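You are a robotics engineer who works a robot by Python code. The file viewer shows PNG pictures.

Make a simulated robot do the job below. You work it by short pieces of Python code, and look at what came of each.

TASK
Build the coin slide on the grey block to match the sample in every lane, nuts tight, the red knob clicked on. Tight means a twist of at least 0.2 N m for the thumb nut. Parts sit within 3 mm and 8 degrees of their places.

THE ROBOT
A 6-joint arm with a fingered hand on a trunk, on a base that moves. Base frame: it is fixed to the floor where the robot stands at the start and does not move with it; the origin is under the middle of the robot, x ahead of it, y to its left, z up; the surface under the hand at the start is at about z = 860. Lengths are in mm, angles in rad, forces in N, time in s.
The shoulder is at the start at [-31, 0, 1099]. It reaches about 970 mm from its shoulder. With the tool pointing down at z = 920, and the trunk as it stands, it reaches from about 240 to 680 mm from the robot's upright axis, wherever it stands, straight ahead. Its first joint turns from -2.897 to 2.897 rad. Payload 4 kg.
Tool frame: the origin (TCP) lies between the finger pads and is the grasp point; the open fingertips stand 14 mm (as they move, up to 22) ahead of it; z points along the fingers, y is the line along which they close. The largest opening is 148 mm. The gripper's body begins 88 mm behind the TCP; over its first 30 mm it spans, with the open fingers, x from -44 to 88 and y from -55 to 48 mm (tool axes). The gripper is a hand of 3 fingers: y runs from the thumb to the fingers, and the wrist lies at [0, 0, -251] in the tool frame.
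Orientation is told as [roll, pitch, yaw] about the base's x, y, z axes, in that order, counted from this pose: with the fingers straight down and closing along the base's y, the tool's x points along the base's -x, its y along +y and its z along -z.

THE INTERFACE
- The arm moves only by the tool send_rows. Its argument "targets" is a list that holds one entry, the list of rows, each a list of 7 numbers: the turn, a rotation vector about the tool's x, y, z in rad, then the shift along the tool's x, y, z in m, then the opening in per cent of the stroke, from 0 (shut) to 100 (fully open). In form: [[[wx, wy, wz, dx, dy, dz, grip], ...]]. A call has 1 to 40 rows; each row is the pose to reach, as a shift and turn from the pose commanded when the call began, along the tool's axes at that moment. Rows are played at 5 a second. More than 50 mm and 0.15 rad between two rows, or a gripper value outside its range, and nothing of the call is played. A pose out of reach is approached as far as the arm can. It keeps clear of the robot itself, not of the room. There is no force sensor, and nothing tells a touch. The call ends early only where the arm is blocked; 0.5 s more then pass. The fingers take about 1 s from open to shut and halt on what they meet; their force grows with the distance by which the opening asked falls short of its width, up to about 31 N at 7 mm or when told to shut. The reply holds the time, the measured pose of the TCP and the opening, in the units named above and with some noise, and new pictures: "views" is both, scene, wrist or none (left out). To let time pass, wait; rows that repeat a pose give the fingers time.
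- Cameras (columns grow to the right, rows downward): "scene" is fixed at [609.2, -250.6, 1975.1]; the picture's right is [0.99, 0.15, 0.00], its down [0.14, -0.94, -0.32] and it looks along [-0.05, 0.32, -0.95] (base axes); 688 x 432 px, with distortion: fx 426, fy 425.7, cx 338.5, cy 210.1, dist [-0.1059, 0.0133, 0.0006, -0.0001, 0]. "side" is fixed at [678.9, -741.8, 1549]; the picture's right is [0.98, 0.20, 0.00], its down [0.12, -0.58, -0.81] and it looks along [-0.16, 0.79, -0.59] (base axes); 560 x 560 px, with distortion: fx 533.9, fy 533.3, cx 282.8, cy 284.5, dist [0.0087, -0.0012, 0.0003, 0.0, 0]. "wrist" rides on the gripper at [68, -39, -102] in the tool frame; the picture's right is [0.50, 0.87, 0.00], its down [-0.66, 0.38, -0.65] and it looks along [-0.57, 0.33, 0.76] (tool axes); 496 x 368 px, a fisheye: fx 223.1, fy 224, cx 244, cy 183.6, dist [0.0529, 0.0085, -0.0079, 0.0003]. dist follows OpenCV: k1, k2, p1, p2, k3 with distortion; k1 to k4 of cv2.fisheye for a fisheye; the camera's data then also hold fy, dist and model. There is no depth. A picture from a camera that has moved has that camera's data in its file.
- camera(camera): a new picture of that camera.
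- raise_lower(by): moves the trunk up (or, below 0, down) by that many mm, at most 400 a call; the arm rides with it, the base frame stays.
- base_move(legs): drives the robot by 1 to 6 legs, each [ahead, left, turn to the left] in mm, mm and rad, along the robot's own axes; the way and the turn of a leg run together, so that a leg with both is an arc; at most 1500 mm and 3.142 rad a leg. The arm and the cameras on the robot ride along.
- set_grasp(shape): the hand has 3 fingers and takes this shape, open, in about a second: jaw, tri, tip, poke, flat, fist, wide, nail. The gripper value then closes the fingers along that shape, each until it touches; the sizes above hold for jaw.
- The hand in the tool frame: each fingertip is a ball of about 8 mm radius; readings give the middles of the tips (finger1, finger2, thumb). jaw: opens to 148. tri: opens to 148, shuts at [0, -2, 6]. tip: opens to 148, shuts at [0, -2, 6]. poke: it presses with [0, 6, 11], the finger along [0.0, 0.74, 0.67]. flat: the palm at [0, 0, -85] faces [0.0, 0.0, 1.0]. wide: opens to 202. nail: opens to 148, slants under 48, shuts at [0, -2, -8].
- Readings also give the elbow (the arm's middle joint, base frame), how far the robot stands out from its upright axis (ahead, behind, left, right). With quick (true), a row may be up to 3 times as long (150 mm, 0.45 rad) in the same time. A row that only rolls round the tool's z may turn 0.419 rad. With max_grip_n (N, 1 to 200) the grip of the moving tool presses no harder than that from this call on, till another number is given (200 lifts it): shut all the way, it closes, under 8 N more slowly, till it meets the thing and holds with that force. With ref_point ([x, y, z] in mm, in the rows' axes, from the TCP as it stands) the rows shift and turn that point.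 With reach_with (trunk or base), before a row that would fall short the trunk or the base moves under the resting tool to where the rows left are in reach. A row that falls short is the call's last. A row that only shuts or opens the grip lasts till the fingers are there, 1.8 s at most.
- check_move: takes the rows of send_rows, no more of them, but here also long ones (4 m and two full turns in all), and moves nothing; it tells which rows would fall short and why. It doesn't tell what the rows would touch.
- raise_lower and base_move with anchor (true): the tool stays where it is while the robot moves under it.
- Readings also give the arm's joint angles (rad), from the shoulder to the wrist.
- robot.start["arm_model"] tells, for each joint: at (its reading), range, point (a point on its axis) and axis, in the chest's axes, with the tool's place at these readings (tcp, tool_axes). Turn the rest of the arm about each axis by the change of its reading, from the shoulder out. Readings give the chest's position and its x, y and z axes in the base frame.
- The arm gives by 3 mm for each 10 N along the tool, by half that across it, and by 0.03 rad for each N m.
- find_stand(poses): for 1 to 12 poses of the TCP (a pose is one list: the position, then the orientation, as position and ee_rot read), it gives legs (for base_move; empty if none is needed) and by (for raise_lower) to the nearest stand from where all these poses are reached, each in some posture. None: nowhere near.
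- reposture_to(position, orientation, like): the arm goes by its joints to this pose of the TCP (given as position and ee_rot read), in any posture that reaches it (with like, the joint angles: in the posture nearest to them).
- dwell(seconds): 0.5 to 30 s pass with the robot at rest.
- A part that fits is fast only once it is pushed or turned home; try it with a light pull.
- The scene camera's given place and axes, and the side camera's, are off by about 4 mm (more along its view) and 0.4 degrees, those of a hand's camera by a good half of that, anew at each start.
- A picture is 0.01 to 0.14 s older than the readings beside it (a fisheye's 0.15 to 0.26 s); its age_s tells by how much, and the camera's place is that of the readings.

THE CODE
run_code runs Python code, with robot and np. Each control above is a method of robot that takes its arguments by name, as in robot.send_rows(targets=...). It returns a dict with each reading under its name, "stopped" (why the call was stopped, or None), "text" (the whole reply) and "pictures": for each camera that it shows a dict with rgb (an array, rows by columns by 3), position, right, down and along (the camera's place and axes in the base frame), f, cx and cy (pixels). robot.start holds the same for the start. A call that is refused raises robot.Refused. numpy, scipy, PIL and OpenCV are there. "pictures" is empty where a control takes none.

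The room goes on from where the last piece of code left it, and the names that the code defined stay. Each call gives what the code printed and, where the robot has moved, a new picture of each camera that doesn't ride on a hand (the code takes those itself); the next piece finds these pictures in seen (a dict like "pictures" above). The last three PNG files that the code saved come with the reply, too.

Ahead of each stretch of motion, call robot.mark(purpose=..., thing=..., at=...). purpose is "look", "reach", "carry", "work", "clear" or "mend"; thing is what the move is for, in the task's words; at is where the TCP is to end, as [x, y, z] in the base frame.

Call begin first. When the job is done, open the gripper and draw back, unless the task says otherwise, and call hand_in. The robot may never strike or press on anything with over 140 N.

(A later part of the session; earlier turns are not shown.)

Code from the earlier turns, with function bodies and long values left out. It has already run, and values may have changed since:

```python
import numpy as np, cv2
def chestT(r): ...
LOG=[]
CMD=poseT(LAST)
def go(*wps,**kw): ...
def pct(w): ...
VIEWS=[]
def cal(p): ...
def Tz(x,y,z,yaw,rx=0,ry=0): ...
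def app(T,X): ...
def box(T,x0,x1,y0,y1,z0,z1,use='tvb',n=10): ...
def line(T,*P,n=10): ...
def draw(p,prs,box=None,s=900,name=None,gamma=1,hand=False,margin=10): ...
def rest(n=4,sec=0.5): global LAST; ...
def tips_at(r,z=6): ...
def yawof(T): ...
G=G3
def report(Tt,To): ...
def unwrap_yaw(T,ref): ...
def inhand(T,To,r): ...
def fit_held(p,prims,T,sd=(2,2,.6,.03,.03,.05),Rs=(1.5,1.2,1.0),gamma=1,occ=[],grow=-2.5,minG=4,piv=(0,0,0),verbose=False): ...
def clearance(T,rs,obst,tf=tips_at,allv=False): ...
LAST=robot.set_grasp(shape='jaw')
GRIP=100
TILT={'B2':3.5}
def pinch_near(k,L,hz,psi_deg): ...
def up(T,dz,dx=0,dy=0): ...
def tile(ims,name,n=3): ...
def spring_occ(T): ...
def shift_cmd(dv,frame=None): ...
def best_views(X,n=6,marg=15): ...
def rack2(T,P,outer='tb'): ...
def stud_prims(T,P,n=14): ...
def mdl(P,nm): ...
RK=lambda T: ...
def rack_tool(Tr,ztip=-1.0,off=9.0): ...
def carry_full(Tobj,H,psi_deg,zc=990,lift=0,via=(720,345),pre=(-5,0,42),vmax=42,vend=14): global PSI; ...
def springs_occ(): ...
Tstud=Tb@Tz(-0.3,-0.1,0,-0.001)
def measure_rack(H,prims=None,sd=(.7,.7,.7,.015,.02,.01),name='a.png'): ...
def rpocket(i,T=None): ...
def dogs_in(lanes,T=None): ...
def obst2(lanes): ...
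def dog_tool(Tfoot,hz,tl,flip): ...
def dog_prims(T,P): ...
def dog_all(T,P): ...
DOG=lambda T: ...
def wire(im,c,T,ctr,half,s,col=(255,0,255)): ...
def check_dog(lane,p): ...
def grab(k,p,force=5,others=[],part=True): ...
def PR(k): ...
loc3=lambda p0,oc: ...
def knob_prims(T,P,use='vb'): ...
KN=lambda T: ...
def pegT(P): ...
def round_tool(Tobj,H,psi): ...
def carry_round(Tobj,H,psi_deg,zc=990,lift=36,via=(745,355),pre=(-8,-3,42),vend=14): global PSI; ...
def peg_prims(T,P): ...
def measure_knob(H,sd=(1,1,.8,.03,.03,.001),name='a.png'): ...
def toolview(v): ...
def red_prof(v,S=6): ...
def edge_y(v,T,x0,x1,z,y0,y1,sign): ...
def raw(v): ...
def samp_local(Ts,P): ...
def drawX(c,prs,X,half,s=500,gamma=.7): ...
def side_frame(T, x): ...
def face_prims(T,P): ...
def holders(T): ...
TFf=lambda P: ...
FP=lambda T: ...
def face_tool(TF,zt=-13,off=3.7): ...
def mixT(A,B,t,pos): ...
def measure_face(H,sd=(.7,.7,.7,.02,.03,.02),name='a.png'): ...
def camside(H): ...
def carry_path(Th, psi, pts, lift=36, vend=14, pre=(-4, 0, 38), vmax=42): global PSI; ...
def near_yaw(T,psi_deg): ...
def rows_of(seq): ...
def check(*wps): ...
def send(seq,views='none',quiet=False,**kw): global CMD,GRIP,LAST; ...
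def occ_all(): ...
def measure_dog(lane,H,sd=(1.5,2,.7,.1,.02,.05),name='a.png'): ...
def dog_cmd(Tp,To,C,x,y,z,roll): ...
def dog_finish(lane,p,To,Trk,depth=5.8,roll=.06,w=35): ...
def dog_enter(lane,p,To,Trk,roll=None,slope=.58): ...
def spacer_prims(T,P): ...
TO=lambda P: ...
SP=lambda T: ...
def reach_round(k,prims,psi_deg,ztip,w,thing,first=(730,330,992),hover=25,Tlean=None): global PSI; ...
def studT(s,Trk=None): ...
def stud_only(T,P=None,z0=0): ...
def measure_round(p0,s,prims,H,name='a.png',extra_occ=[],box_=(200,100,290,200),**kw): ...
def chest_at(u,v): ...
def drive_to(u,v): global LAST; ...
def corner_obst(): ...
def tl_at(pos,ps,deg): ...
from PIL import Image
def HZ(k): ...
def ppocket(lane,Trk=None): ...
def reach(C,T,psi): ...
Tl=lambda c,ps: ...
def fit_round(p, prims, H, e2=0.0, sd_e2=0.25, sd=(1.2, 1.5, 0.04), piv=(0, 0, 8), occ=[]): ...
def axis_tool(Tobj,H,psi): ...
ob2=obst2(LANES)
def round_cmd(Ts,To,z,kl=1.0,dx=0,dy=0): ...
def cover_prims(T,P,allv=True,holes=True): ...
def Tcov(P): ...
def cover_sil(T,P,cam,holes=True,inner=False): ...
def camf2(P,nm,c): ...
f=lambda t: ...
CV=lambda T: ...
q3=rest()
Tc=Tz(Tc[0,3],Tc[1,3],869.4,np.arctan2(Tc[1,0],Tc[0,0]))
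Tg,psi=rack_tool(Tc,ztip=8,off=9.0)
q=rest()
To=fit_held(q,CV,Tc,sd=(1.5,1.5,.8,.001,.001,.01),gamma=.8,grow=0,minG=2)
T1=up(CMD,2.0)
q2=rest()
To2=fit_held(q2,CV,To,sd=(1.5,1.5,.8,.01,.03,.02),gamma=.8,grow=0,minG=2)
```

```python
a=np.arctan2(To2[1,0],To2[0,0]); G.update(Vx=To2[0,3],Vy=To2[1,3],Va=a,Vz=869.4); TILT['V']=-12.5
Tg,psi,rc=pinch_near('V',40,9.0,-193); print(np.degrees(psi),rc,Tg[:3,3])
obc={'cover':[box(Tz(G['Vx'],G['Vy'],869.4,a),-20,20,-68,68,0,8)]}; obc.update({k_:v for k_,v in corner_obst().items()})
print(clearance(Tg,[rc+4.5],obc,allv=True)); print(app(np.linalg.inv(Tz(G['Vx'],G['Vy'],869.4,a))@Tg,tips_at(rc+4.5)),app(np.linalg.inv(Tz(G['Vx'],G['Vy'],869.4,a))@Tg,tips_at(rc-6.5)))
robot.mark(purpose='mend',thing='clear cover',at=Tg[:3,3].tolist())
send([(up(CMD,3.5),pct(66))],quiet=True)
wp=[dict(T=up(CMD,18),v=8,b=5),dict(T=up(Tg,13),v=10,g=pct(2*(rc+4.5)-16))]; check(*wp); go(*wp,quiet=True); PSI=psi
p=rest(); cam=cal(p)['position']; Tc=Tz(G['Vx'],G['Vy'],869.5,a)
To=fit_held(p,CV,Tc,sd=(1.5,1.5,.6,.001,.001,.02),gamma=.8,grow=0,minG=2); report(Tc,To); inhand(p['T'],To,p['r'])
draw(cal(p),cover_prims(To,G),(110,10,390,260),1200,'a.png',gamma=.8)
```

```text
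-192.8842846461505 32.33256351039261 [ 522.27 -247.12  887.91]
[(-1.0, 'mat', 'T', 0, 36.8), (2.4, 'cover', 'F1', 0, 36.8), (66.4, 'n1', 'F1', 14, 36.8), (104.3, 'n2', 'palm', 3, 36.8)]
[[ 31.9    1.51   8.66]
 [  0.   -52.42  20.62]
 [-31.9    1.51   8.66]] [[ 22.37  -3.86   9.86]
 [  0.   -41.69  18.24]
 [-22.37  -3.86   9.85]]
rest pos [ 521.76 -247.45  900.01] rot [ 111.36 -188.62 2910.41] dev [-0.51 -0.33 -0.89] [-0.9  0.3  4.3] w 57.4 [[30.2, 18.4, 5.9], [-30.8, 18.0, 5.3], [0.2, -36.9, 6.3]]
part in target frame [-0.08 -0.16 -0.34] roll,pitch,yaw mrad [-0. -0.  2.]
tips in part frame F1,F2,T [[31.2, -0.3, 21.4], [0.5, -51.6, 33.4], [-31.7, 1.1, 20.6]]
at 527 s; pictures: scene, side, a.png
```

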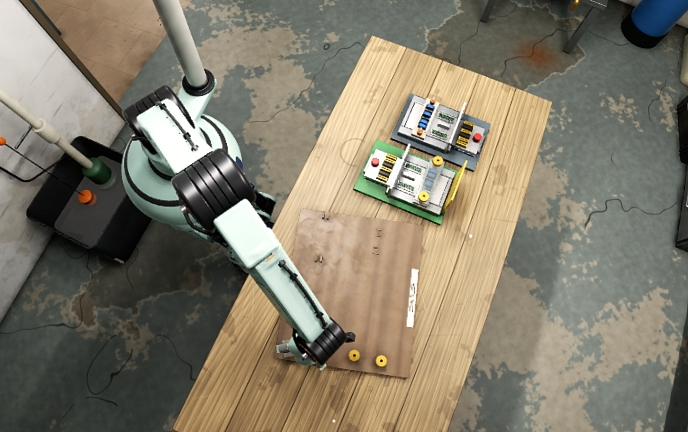

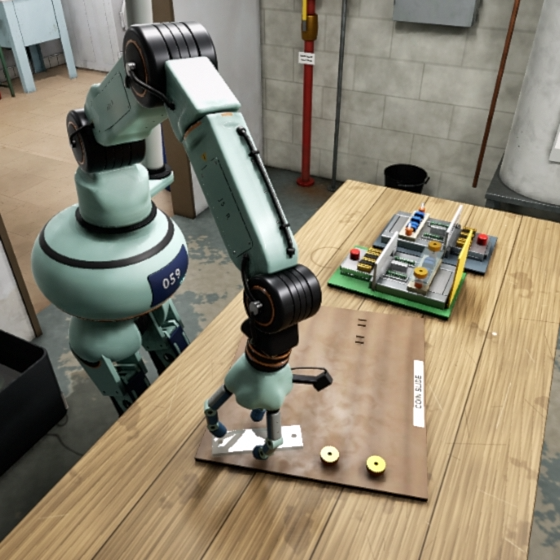

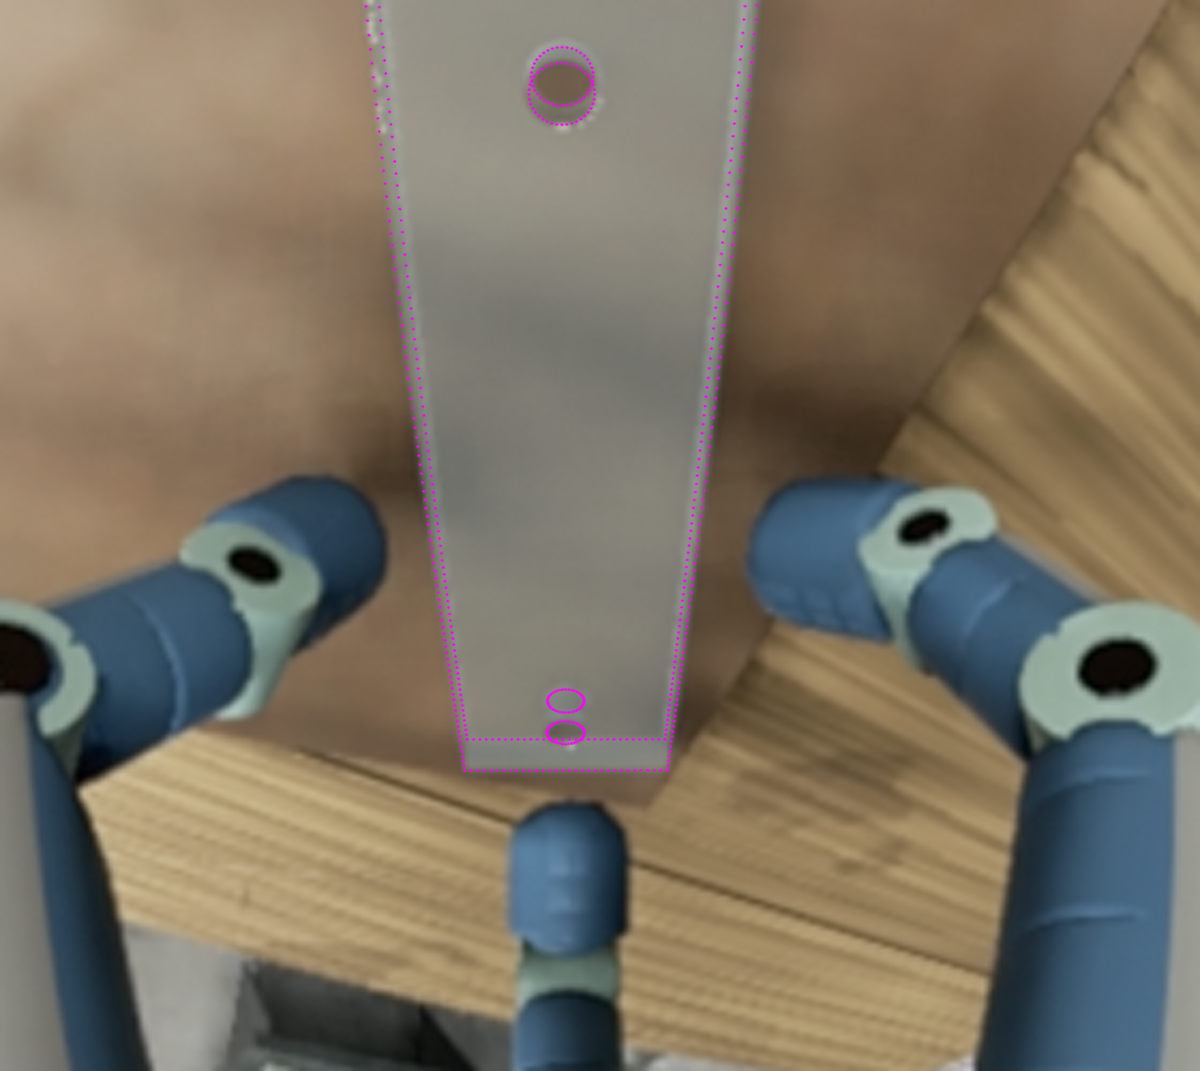

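```python
T1=CMD.copy(); T1[2,3]=884.9; T1[:3,3]+=Tc[:3,:3]@[.2,.6,0]
go(dict(T=up(T1,4),v=5,b=1),dict(T=T1,v=2),quiet=True)
print(LAST['position'],LAST['fingertips'])
send([(CMD.copy(),pct(2*rc-16-13))],max_grip_n=6)
q2=rest(); cam=cal(q2)['position']; To2=fit_held(q2,CV,To,sd=(1.5,2.5,.8,.01,.03,.03),gamma=.8,grow=0,minG=2); report(To,To2); inhand(q2['T'],To2,q2['r'])
draw(cal(q2),cover_prims(To2,G),(110,10,390,260),1200,'a.png',gamma=.8)
```

```text
[522.4, -246.5, 888.7] [[31.1, 18.5, 4.5], [-30.8, 18.0, 5.3], [-0.2, -35.0, 6.1]]
t 529.4 pos [522.4, -246.9, 887.1] dev [-0.5   0.24  2.2 ] w 42.9 tips [[24.0, 16.3, 5.6], [-17.9, 9.5, 2.6], [-0.2, -28.4, 4.7]]
rest pos [ 522.96 -246.51  886.57] rot [ 106.34 -187.39 2904.63] dev [0.06 0.62 1.67] [ 3.6 -2.1 -2.4] w 42.7 [[24.0, 16.3, 5.6], [-17.9, 9.5, 2.6], [-0.2, -28.4, 4.7]]
part in target frame [ 0.23 -1.27 -0.19] roll,pitch,yaw mrad [ -2. -14. -21.]
tips in part frame F1,F2,T [[25.8, -1.4, 9.0], [-0.4, -33.3, 19.3], [-25.1, -0.6, 10.5]]
at 530 s; pictures: scene, side, a.png
```

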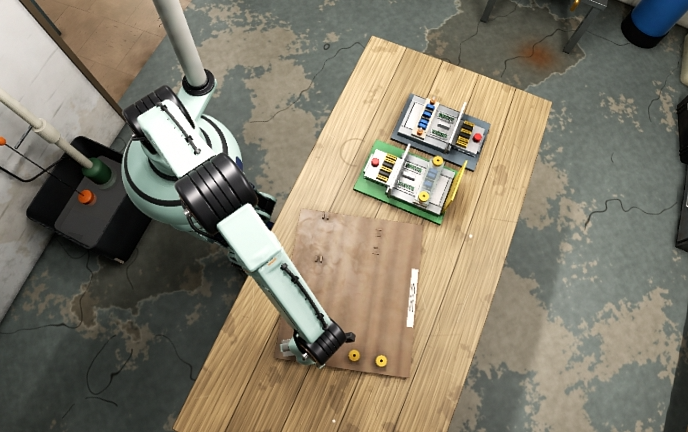

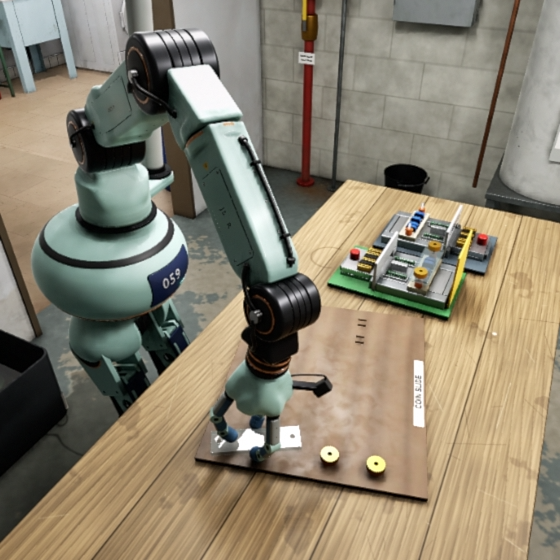

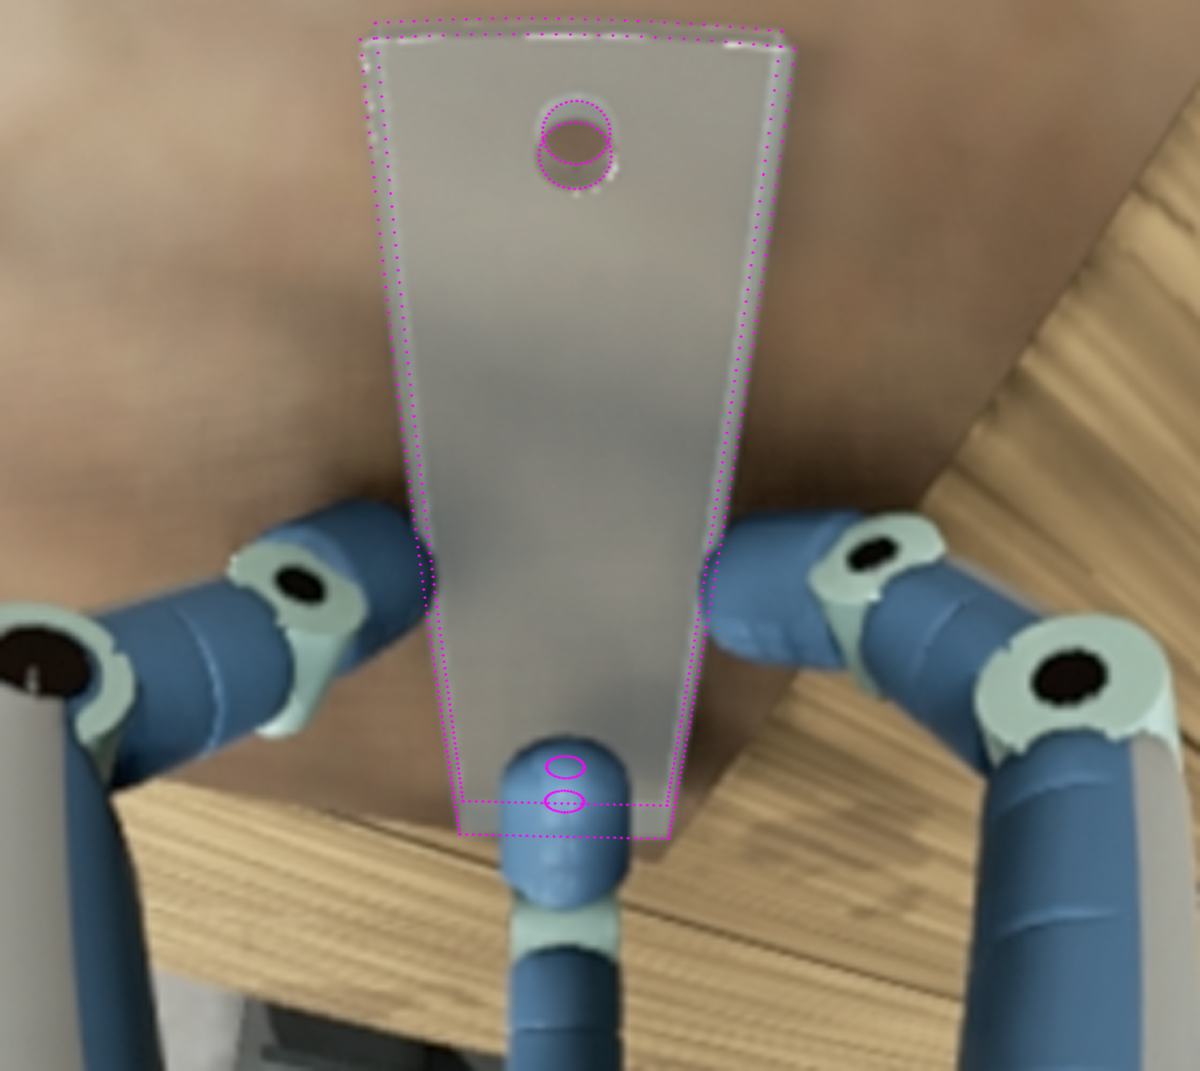

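```python
H=np.linalg.inv(q2['T'])@To2
robot.mark(purpose='carry',thing='clear cover',at=((Tstud@Tz(0,0,25.6,0)@np.linalg.inv(H))[:3,3]).tolist())
go(dict(T=up(CMD,5),v=2.5,b=1),dict(T=up(CMD,14),v=5),quiet=True)
q3=rest(); cam=cal(q3)['position']; To3=fit_held(q3,CV,q3['T']@H,sd=(1.5,2,1.5,.05,.04,.03),gamma=.8,grow=0,minG=2); report(q3['T']@H,To3); inhand(q3['T'],To3,q3['r'])
draw(cal(q3),cover_prims(To3,G),(110,0,390,250),1200,'a.png',gamma=.8)
```

```text
rest pos [ 522.31 -245.77  900.05] rot [ 112.25 -188.62 2903.46] dev [-0.59  1.37  1.15] [-1.8  0.5 -2.5] w 35.3 [[19.8, 11.0, 5.1], [-18.6, 10.8, 4.6], [-0.5, -24.0, 6.0]]
part in target frame [-4.34  0.88 -2.07] roll,pitch,yaw mrad [-80.  -5. -29.]
tips in part frame F1,F2,T [[23.6, -3.5, 11.5], [5.8, -37.1, 16.7], [-16.8, -5.6, 11.4]]
at 532 s; pictures: scene, side, a.png
```

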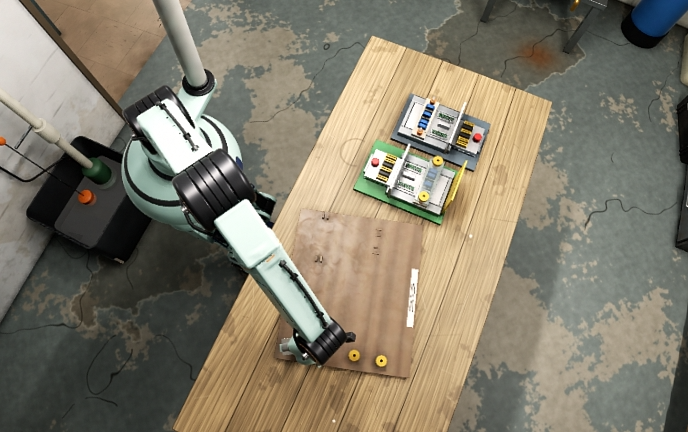

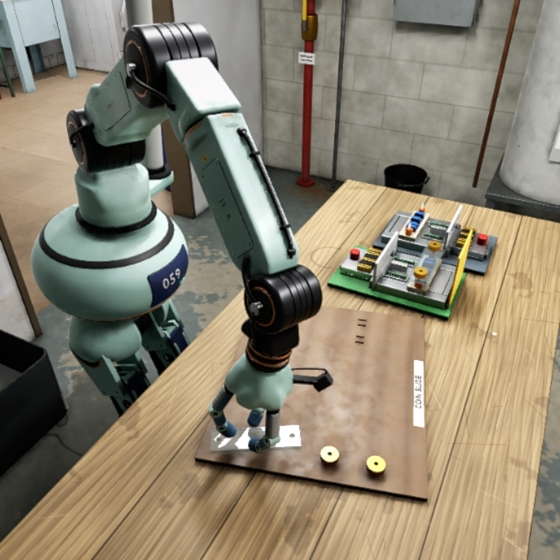

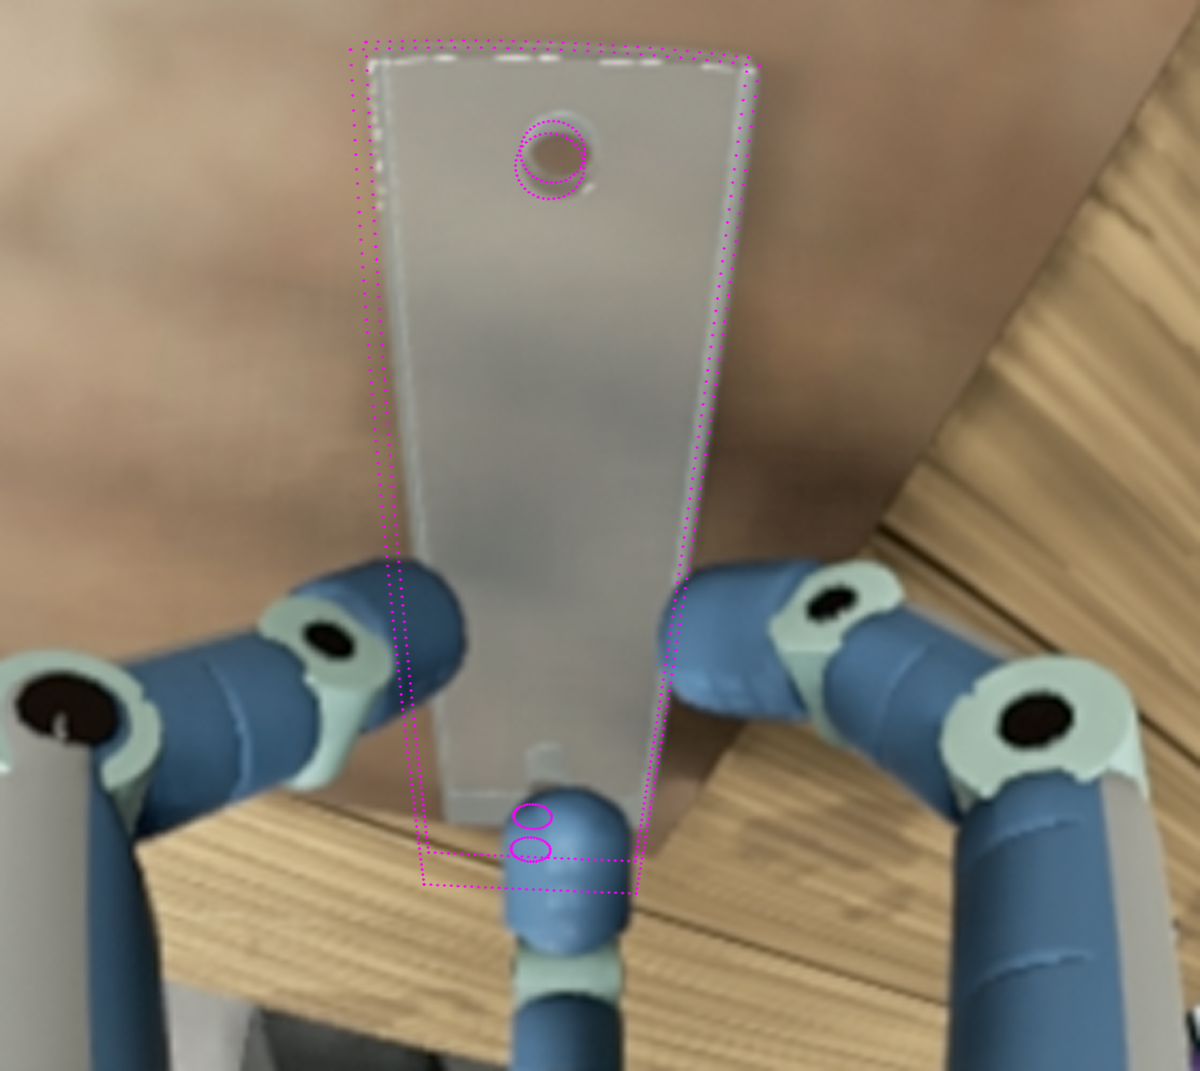

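```python
ims=[]
for i in(36,37,38,39,40,41):
    v=VIEWS[i]; print(i,v['r']['position'],v['r']['gripper_width'],v['r']['fingertips'])
    im=Image.fromarray((255*(np.clip(v['rgb'],0,255)/255.)**.7).astype(np.uint8)).crop((130,90,360,270)).resize((690,540),Image.BICUBIC); ims.append(im)
tile(ims[:4],'a.png',2)
print({k_:round(float(G[k_]),3) for k_ in['mx','my','mz','ma','mL','mW']})
To=fit_held(q3,CV,To2@Tz(0,0,0,0),sd=(1.5,2,.6,.001,.001,.03),gamma=.8,grow=0,minG=2)
Tc=Tz(To2[0,3],To2[1,3],869.4,np.arctan2(To2[1,0],To2[0,0])); To=fit_held(q3,CV,Tc,sd=(1.5,2,.6,.001,.001,.03),gamma=.8,grow=0,minG=2); report(Tc,To); Tc=To.copy()
Tm=Tz(G['mx'],G['my'],G['mz'],G['ma']); print('cover in mat frame',(np.linalg.inv(Tm)@Tc)[:3,3],np.degrees(np.arctan2(*(np.linalg.inv(Tm)@Tc)[1::-1,0])))
print(app(np.linalg.inv(Tm)@Tc,np.array([[20,68,0],[-20,68,0],[20,-68,0],[-20,-68,0.]])))
draw(cal(q3),cover_prims(Tc,G)+[box(Tm,-G['mL']/2,G['mL']/2,-G['mW']/2,G['mW']/2,-9.5,0,'tvb',60)],(110,0,390,250),1000,'b.png',gamma=.8)
```

```text
36 [876.8, 363.1, 934.7] 46.8 [[24.9, 13.9, -8.3], [-25.6, 14.1, -9.2], [0.8, -31.0, -5.8]]
37 [875.5, 364.3, 893.8] 48.1 [[26.7, 15.3, -7.6], [-26.8, 15.9, -7.9], [0.3, -31.4, -8.4]]
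38 [876.0, 365.4, 892.6] 33.3 [[22.1, 12.8, -7.4], [-22.1, 13.7, -8.1], [0.5, -26.0, -8.2]]
39 [878.6, 370.5, 922.9] 31.3 [[21.3, 9.8, -8.3], [-20.4, 10.4, -9.8], [0.5, -20.7, -10.2]]
40 [717.8, 440.5, 925.9] 31.2 [[21.3, 9.8, -8.3], [-20.4, 10.4, -9.8], [0.5, -20.7, -10.2]]
41 [717.5, 439.3, 917.7] 30.8 [[21.2, 9.0, -9.8], [-21.5, 8.1, -9.5], [0.5, -20.7, -10.2]]
{'mx': 619.301, 'my': -87.428, 'mz': 869.423, 'ma': -0.001, 'mL': 338.425, 'mW': 399.533}
part in target frame [-3.34 -0.77  0.48] roll,pitch,yaw mrad [ -0.  -0. -16.]
cover in mat frame [ -85.32 -152.91    0.46] -74.77123918061962
[[ -14.46 -154.35    0.46]
 [ -24.96 -115.75    0.46]
 [-145.68 -190.07    0.46]
 [-156.19 -151.48    0.46]]
at 532 s; pictures: a.png, b.png
```

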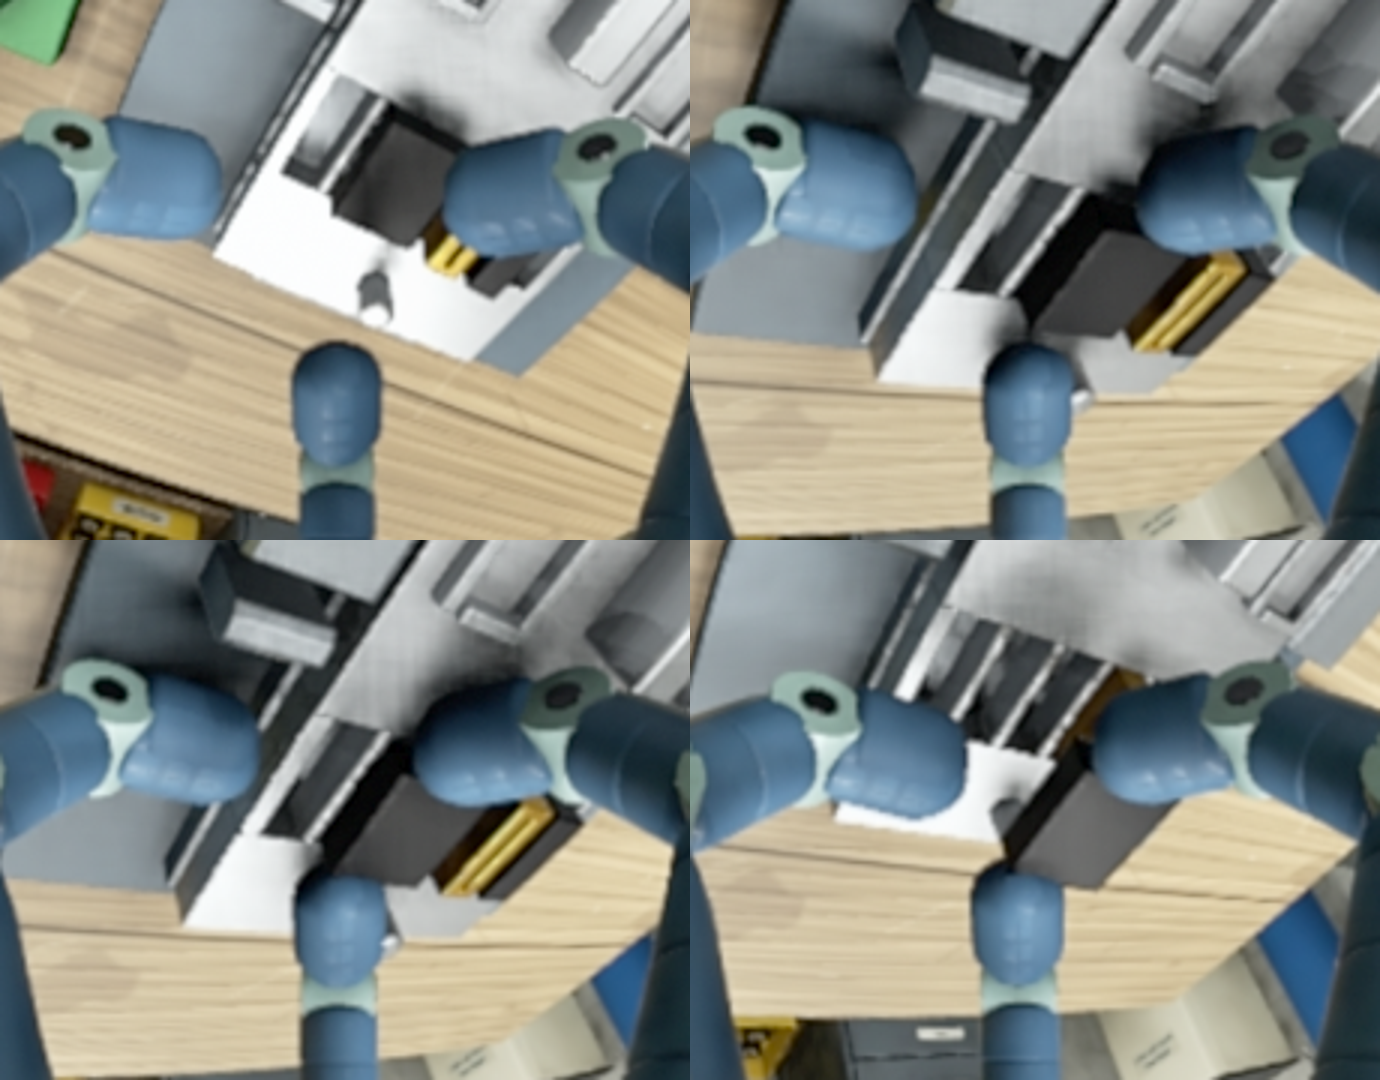

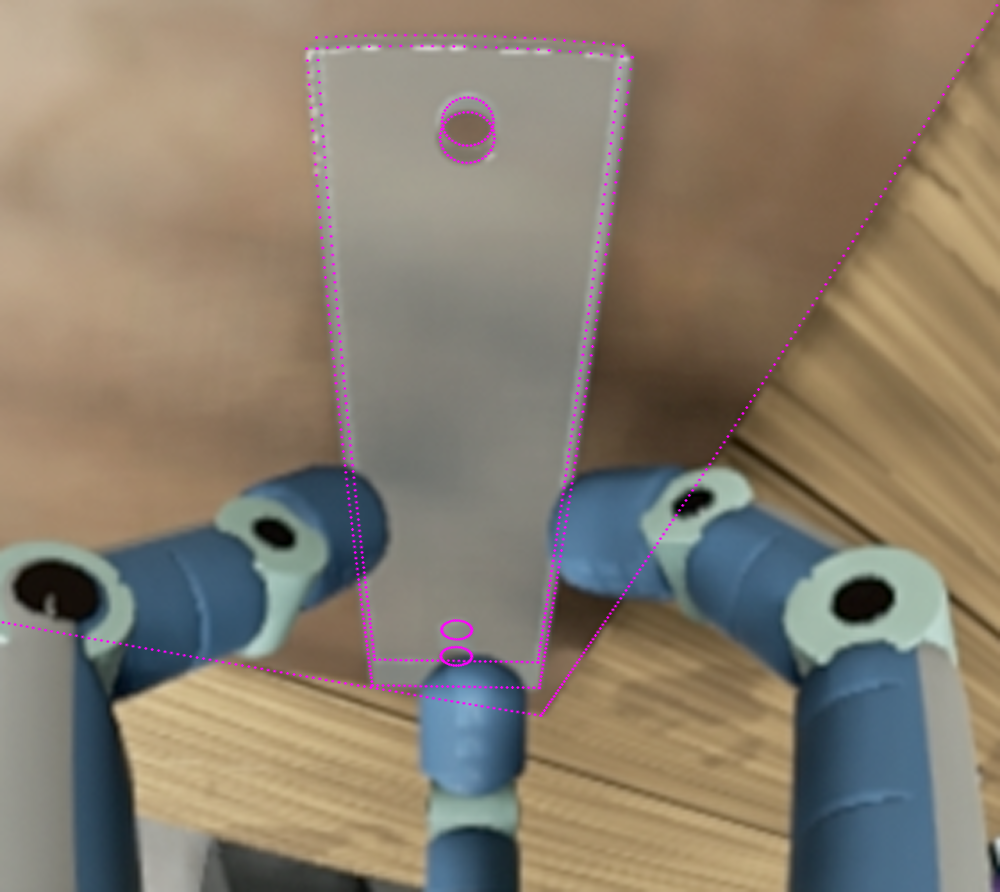

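```python
a=np.arctan2(Tc[1,0],Tc[0,0]); G.update(Vx=Tc[0,3],Vy=Tc[1,3],Va=a); TILT['V']=-18.5
corner=np.array([G['mx']-G['mL']/2,G['my']-G['mW']/2]); corner=app(Tm,np.array([[-G['mL']/2,-G['mW']/2,0]]))[0]; print('corner',corner)
Tc=Tz(G['Vx'],G['Vy'],869.4,a); Tend=Tz(corner[0]+16.5*.7071,corner[1]+16.5*.7071,869.4,np.radians(-45))
Tg,psi,rc=pinch_near('V',40,9.3,-195); Tg[:3,3]+=Tc[:3,:3]@[0,-1,0]
print(np.degrees(psi),Tg[:3,3],app(np.linalg.inv(Tc)@Tg,tips_at(rc+4.5)))
# place poses
Tl_,_,_=pinch_near('V',40,4.5,-195); Hx=np.linalg.inv(Tl_)@Tc
for fl,ps in((0,-135.6),(np.pi,44.4)):
    for z in(48,25.6):
        T=Tstud@Tz(0,0,z,fl)@np.linalg.inv(Hx); print(ps,z,np.degrees(yawof(T)).round(),reach(chestT(LAST),T,0),clearance(T,[29.5,32.5],ob2,allv=True)[:3])
```

```text
corner [ 449.83 -286.97  869.42]
-194.84583060111316 [ 519.21 -244.17  889.74] [[ 31.9    0.47   8.81]
 [  0.   -51.92  26.34]
 [-31.9    0.47   8.81]]
-135.6 48 -137.0 (array([-0.66,  1.21,  0.  ,  0.53, -0.28,  1.56,  1.3 ]), 0.0) [(15.6, 'block', 'F2', 0, 32.5), (24.6, 'dogs', 'F1', 0, 29.5), (27.9, 'fin', 'F1', 0, 32.5)]
-135.6 25.6 -137.0 (array([-0.65,  1.24,  0.  ,  0.54, -0.28,  1.52,  1.31]), 0.0) [(-2.5, 'block', 'F2', 0, 32.5), (8.0, 'dogs', 'F1', 0, 29.5), (8.1, 'fin', 'F1', 0, 32.5)]
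44.4 48 43.0 (array([-0.5 ,  0.88,  0.  ,  1.21,  0.32,  0.83, -2.24]), 0.0) [(15.6, 'block', 'F2', 0, 32.5), (24.4, 'dogs', 'T', 0, 29.5), (27.9, 'fin', 'T', 0, 32.5)]
44.4 25.6 43.0 (array([-0.5 ,  0.91,  0.  ,  1.22,  0.33,  0.79, -2.26]), 0.0) [(-2.4, 'block', 'F2', 0, 32.5), (7.6, 'dogs', 'T', 0, 29.5), (8.1, 'fin', 'T', 0, 32.5)]
at 532 s; pictures: none, as the robot has not moved
```

```python
robot.mark(purpose='mend',thing='clear cover',at=(Tend@np.linalg.inv(Tc)@Tg)[:3,3].tolist())
T1=Tg.copy(); T1[2,3]=887.6; T1[:2,3]-=.5*(q3['T'][:2,3]-q3['cmd'][:2,3])
go(dict(T=up(T1,13),v=4,b=2,g=pct(2*(rc+4.5)-16)),dict(T=up(T1,4),v=4,b=1),dict(T=T1,v=2),quiet=True); PSI=psi
print(LAST['position'],LAST['fingertips'])
send([(CMD.copy(),pct(2*rc-16-13))],max_grip_n=5)
q2=rest(); cam=cal(q2)['position']; To2=fit_held(q2,CV,Tc,sd=(1.5,2.5,.6,.001,.001,.03),gamma=.8,grow=0,minG=2); report(Tc,To2); tp=inhand(q2['T'],To2,q2['r'])
assert abs(tp[0,0]-tp[2,0])>48
a2=np.arctan2(To2[1,0],To2[0,0]); Ta=Tz(To2[0,3],To2[1,3],869.4,a2); Cd=CMD.copy(); Hd=np.linalg.inv(Ta)@Cd
def along(t): return Tz(*(Ta[:2,3]*(1-t)+Tend[:2,3]*t),869.4,a2+(np.radians(-45)-a2)*t)
go(dict(T=along(.55)@Hd,v=7,w=.06),quiet=True)
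q3=rest(); cam=cal(q3)['position']; To3=fit_held(q3,CV,along(.55),sd=(2.5,3.5,.6,.001,.001,.06),gamma=.8,grow=0,minG=2); report(along(.55),To3); tp=inhand(q3['T'],To3,q3['r'])
MAT=lambda:[box(Tm,-G['mL']/2,G['mL']/2,-G['mW']/2,G['mW']/2,-9.5,0,'tvb',60)]
draw(cal(q3),cover_prims(To3,G)+MAT(),(110,0,390,250),1200,'a.png',gamma=.8)
```

```text
[519.7, -243.7, 889.4] [[31.0, 19.1, 5.9], [-31.1, 18.3, 6.5], [-0.3, -36.7, 5.9]]
t 534.7 pos [519.4, -245.1, 888.1] dev [-0.11 -0.24  0.5 ] w 44.3 tips [[24.0, 15.8, 5.2], [-20.6, 11.6, 4.7], [-0.5, -28.7, 4.9]]
rest pos [ 519.63 -244.46  888.45] rot [ 163.77 -273.26 2857.8 ] dev [0.13 0.4  0.85] [ 0.4 -5.4 -1.9] w 43.4 [[24.0, 15.8, 5.2], [-19.1, 10.9, 3.0], [-0.5, -28.7, 4.9]]
part in target frame [ 1.26 -1.87 -0.02] roll,pitch,yaw mrad [ -0.   0. -27.]
tips in part frame F1,F2,T [[24.9, -1.7, 10.1], [-0.1, -34.7, 23.1], [-25.9, -1.8, 10.0]]
rest pos [ 483.03 -266.21  887.53] rot [  163.31  -273.68 -3126.7 ] dev [ 1.02  0.67 -0.07] [ 2.4 -4.6 -4.7] w 42.5 [[23.8, 15.1, 5.5], [-19.1, 10.9, 3.0], [-0.5, -28.7, 4.9]]
part in target frame [ 0.04  1.25 -1.14] roll,pitch,yaw mrad [ -0.   0. -14.]
tips in part frame F1,F2,T [[24.5, -1.6, 10.0], [0.6, -35.0, 23.3], [-25.6, -2.4, 10.3]]
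at 538 s; pictures: scene, side, a.png
```

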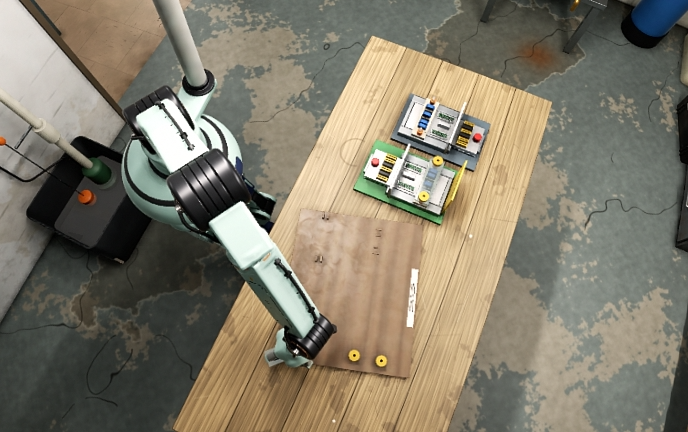

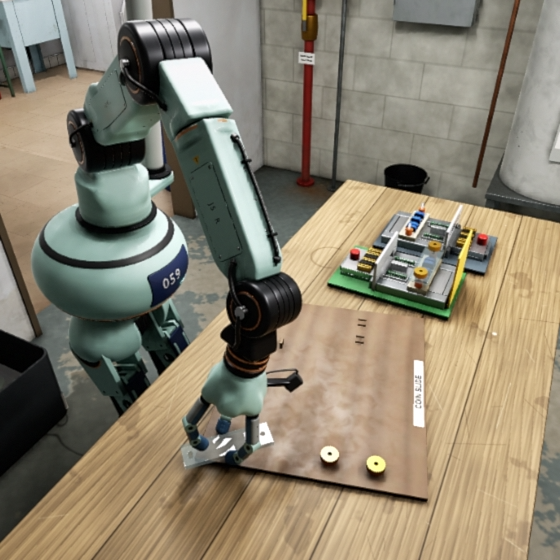

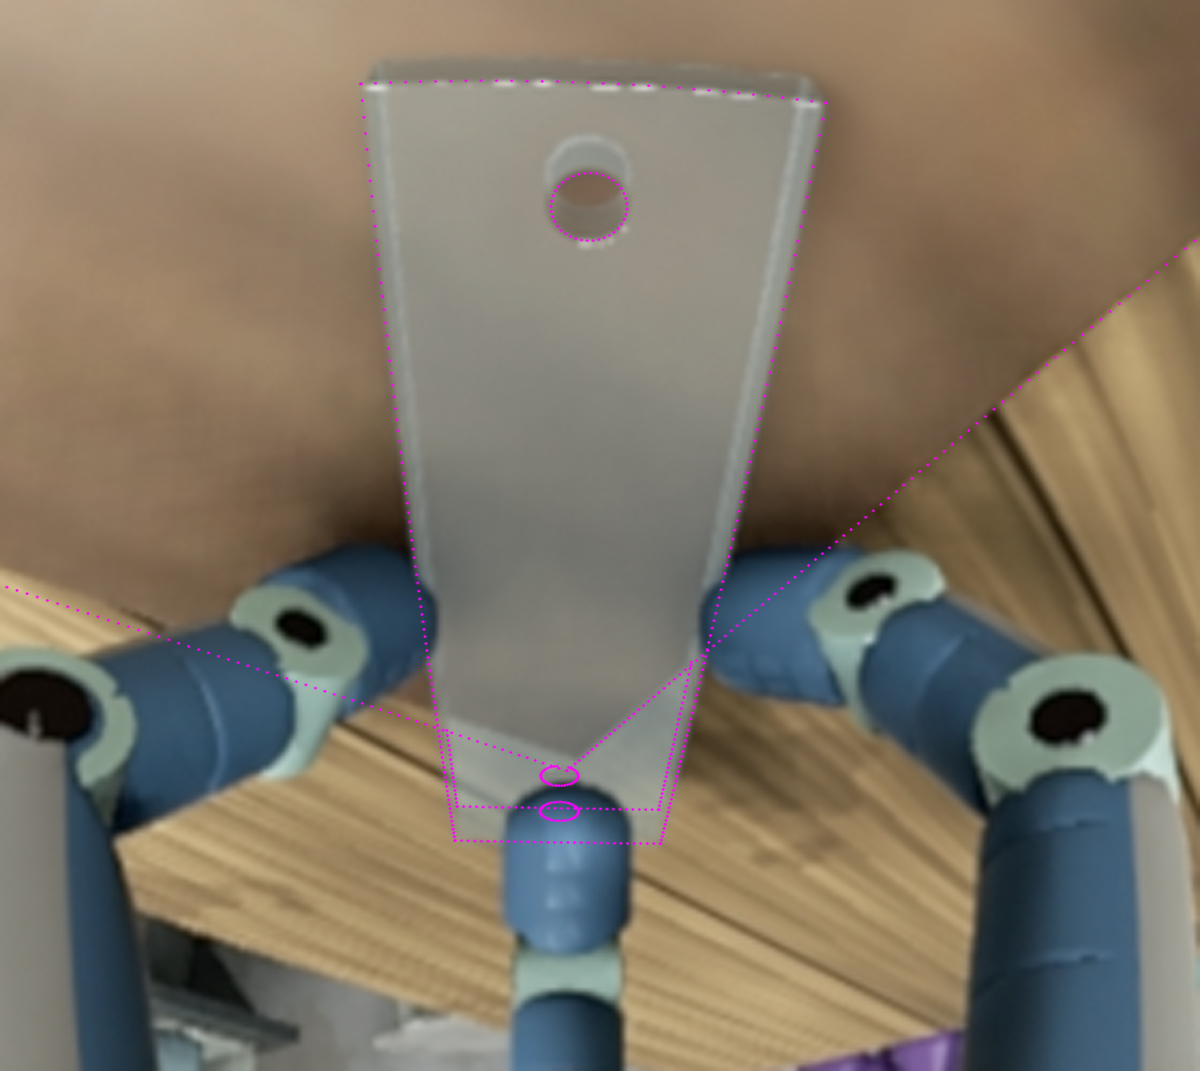

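```python
CR=lambda T:[line(T,(25,0,0),(120,0,0),n=30),line(T,(0,25,0),(0,120,0),n=30),line(T,(3,0,0),(18,0,0),n=5),line(T,(0,3,0),(0,18,0),n=5)]
Tk0=Tz(corner[0]+2,corner[1],869.4,0)
qq=dict(q3); 
Tk=fit_held(q3,CR,Tk0,sd=(2.5,2,.01,.001,.001,.01),gamma=.8,grow=0,minG=3); print(Tk[:3,3],np.arctan2(Tk[1,0],Tk[0,0]))
draw(cal(q3),CR(Tk),(60,40,440,250),1200,'a.png',gamma=.8)
print('cover now',To3[:3,3])
```

```text
[ 453.68 -286.88  869.4 ] -0.001986297505637325
cover now [ 494.45 -259.68  868.26]
at 538 s; pictures: a.png
```

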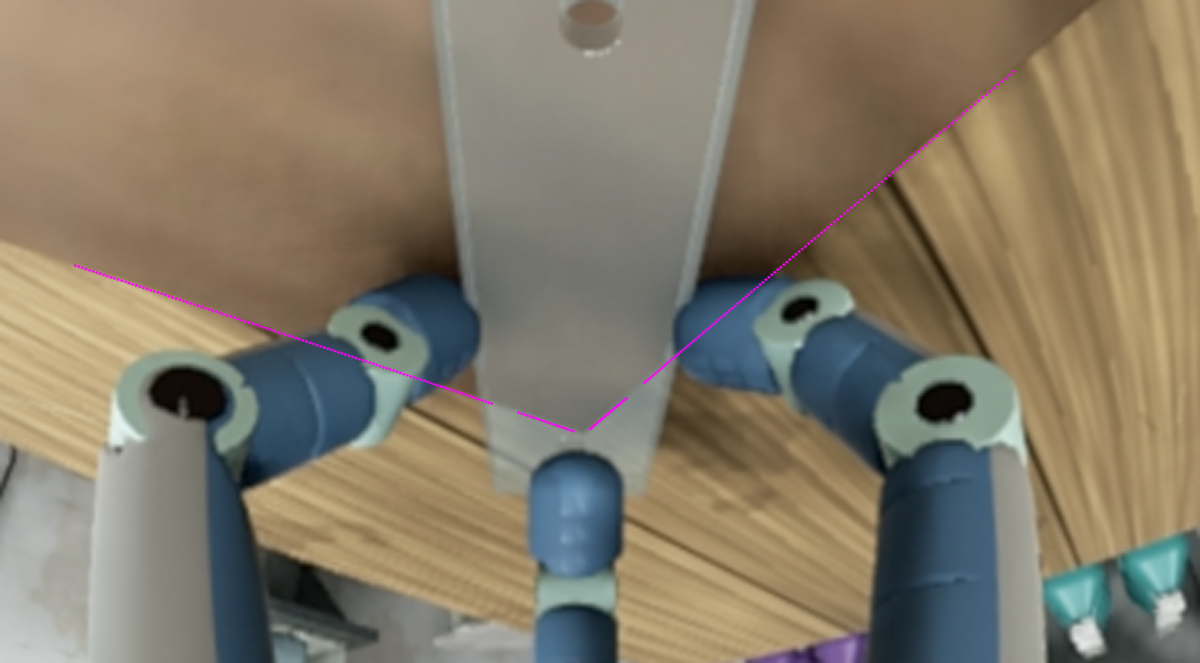

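```python
corner=np.array([453.0,-287.2,869.4]); Tend=Tz(corner[0]+15.5*.7071,corner[1]+15.5*.7071,869.4,np.radians(-45))
Ta=Tz(To3[0,3],To3[1,3],869.4,np.arctan2(To3[1,0],To3[0,0])); Hd=np.linalg.inv(Ta)@CMD
go(dict(T=Tend@Hd,v=7,w=.06),quiet=True); PSI=unwrap_yaw(CMD,PSI+.5)
q3=rest(); cam=cal(q3)['position']; To3=fit_held(q3,CV,Tend,sd=(2.5,3.5,.8,.001,.001,.06),gamma=.8,grow=0,minG=2); report(Tend,To3); tp=inhand(q3['T'],To3,q3['r'])
Tk=fit_held(q3,CR,Tz(*corner[:2],To3[2,3],0),sd=(2.5,2,.01,.001,.001,.01),gamma=.8,grow=0,minG=3); print(Tk[:3,3],np.arctan2(Tk[1,0],Tk[0,0]))
print('tips in corner frame',app(np.linalg.inv(Tk)@q3['T'],np.array(q3['r']['fingertips'])),'cover',(np.linalg.inv(Tk)@To3)[:3,3],np.degrees(PSI))
draw(cal(q3),cover_prims(To3,G)+CR(Tk),(110,0,390,250),1200,'a.png',gamma=.8)
```

```text
rest pos [ 454.35 -284.45  889.55] rot [  164.24  -276.96 -2863.88] dev [0.56 1.95 1.95] [ 1.8 -1.  -2.1] w 42.7 [[25.3, 14.2, 5.7], [-19.1, 10.9, 3.0], [-0.5, -28.7, 4.9]]
part in target frame [-1.29  0.8   0.22] roll,pitch,yaw mrad [-0. -0. 35.]
tips in part frame F1,F2,T [[24.7, -1.0, 9.8], [-0.2, -35.2, 24.0], [-25.3, -1.8, 10.9]]
[ 451.88 -287.64  869.62] -0.0021210472216657344
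tips in corner frame [[ 29.11  -4.69   9.83]
 [-12.39 -12.77  24.03]
 [ -8.1   28.79  10.9 ]] cover [11.7  12.91 -0.  ] -163.9902025284415
at 540 s; pictures: scene, side, a.png
```

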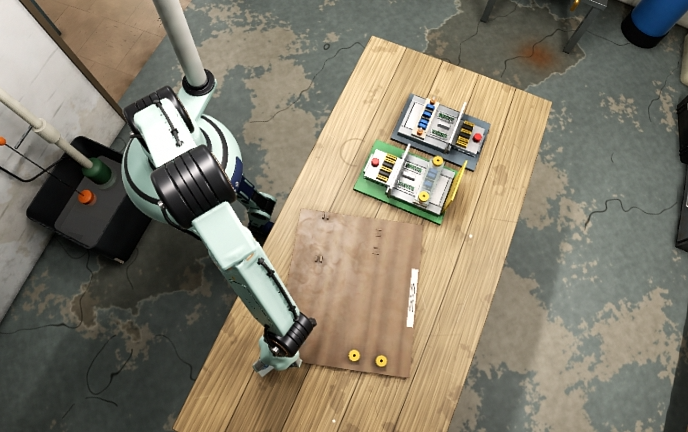

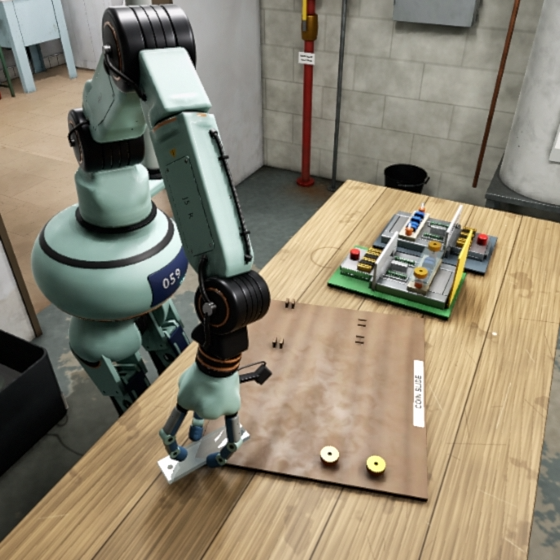

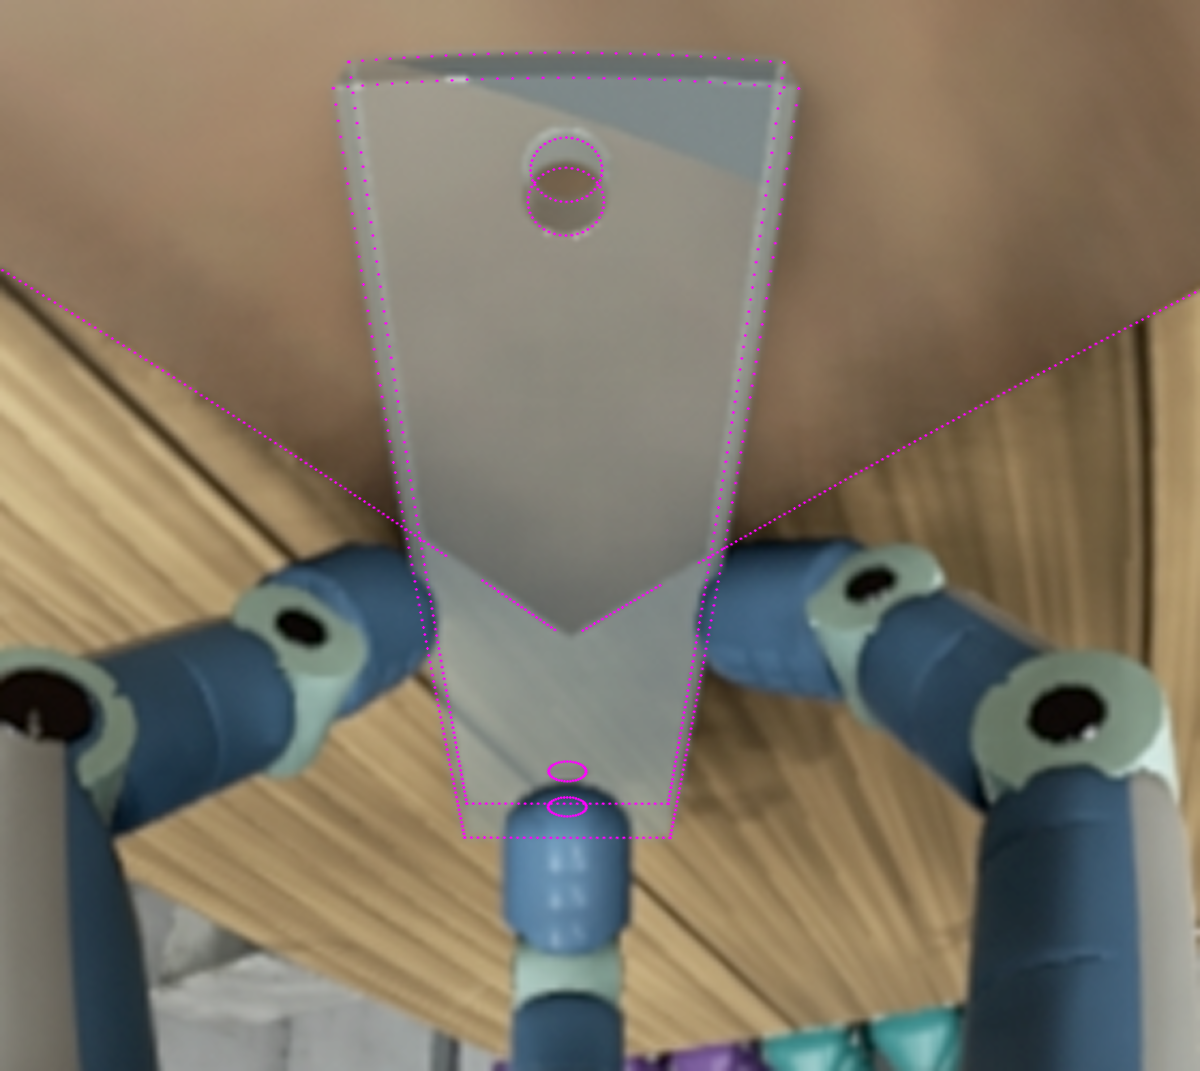

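```python
Fr=Tz(0,0,0,np.arctan2(To3[1,0],To3[0,0]))
T1=shift_cmd([1.5,0,0],Fr); T2=shift_cmd([1.5,-2.6,-4.5],Fr)
send([(T1,GRIP),(T1,pct(55))],quiet=True)
go(dict(T=T2,v=2.5),quiet=True); print(LAST['position'],LAST['fingertips'])
send([(CMD.copy(),pct(2*rc-16-13))],max_grip_n=7)
q2=rest(); cam=cal(q2)['position']; To2=fit_held(q2,CV,To3@Tz(1,-1.5,0,0),sd=(1.5,2.5,.8,.015,.015,.04),gamma=.8,grow=0,minG=2); report(To3,To2); tp=inhand(q2['T'],To2,q2['r'])
draw(cal(q2),cover_prims(To2,G),(110,0,390,250),1200,'a.png',gamma=.8)
```

```text
[452.3, -287.5, 884.4] [[31.1, 18.2, 5.6], [-30.0, 18.3, 5.2], [0.2, -36.0, 5.9]]
t 543.5 pos [452.2, -287.4, 884.1] dev [-0.92  1.92  1.  ] w 40.3 tips [[24.1, 16.5, 6.2], [-15.9, 9.4, 2.7], [0.0, -27.9, 5.4]]
rest pos [ 452.83 -287.82  884.08] rot [  163.93  -280.47 -2865.07] dev [-0.28  1.51  0.98] [ 1.1  2.5 -3.4] w 40.4 [[24.1, 16.5, 6.2], [-15.9, 9.4, 2.7], [0.0, -27.9, 5.4]]
part in target frame [ 2.77 -3.53  0.92] roll,pitch,yaw mrad [  4.  -9. -55.]
tips in part frame F1,F2,T [[24.7, -1.9, 3.4], [0.4, -31.7, 17.0], [-25.8, -3.3, 4.3]]
at 544 s; pictures: scene, side, a.png
```

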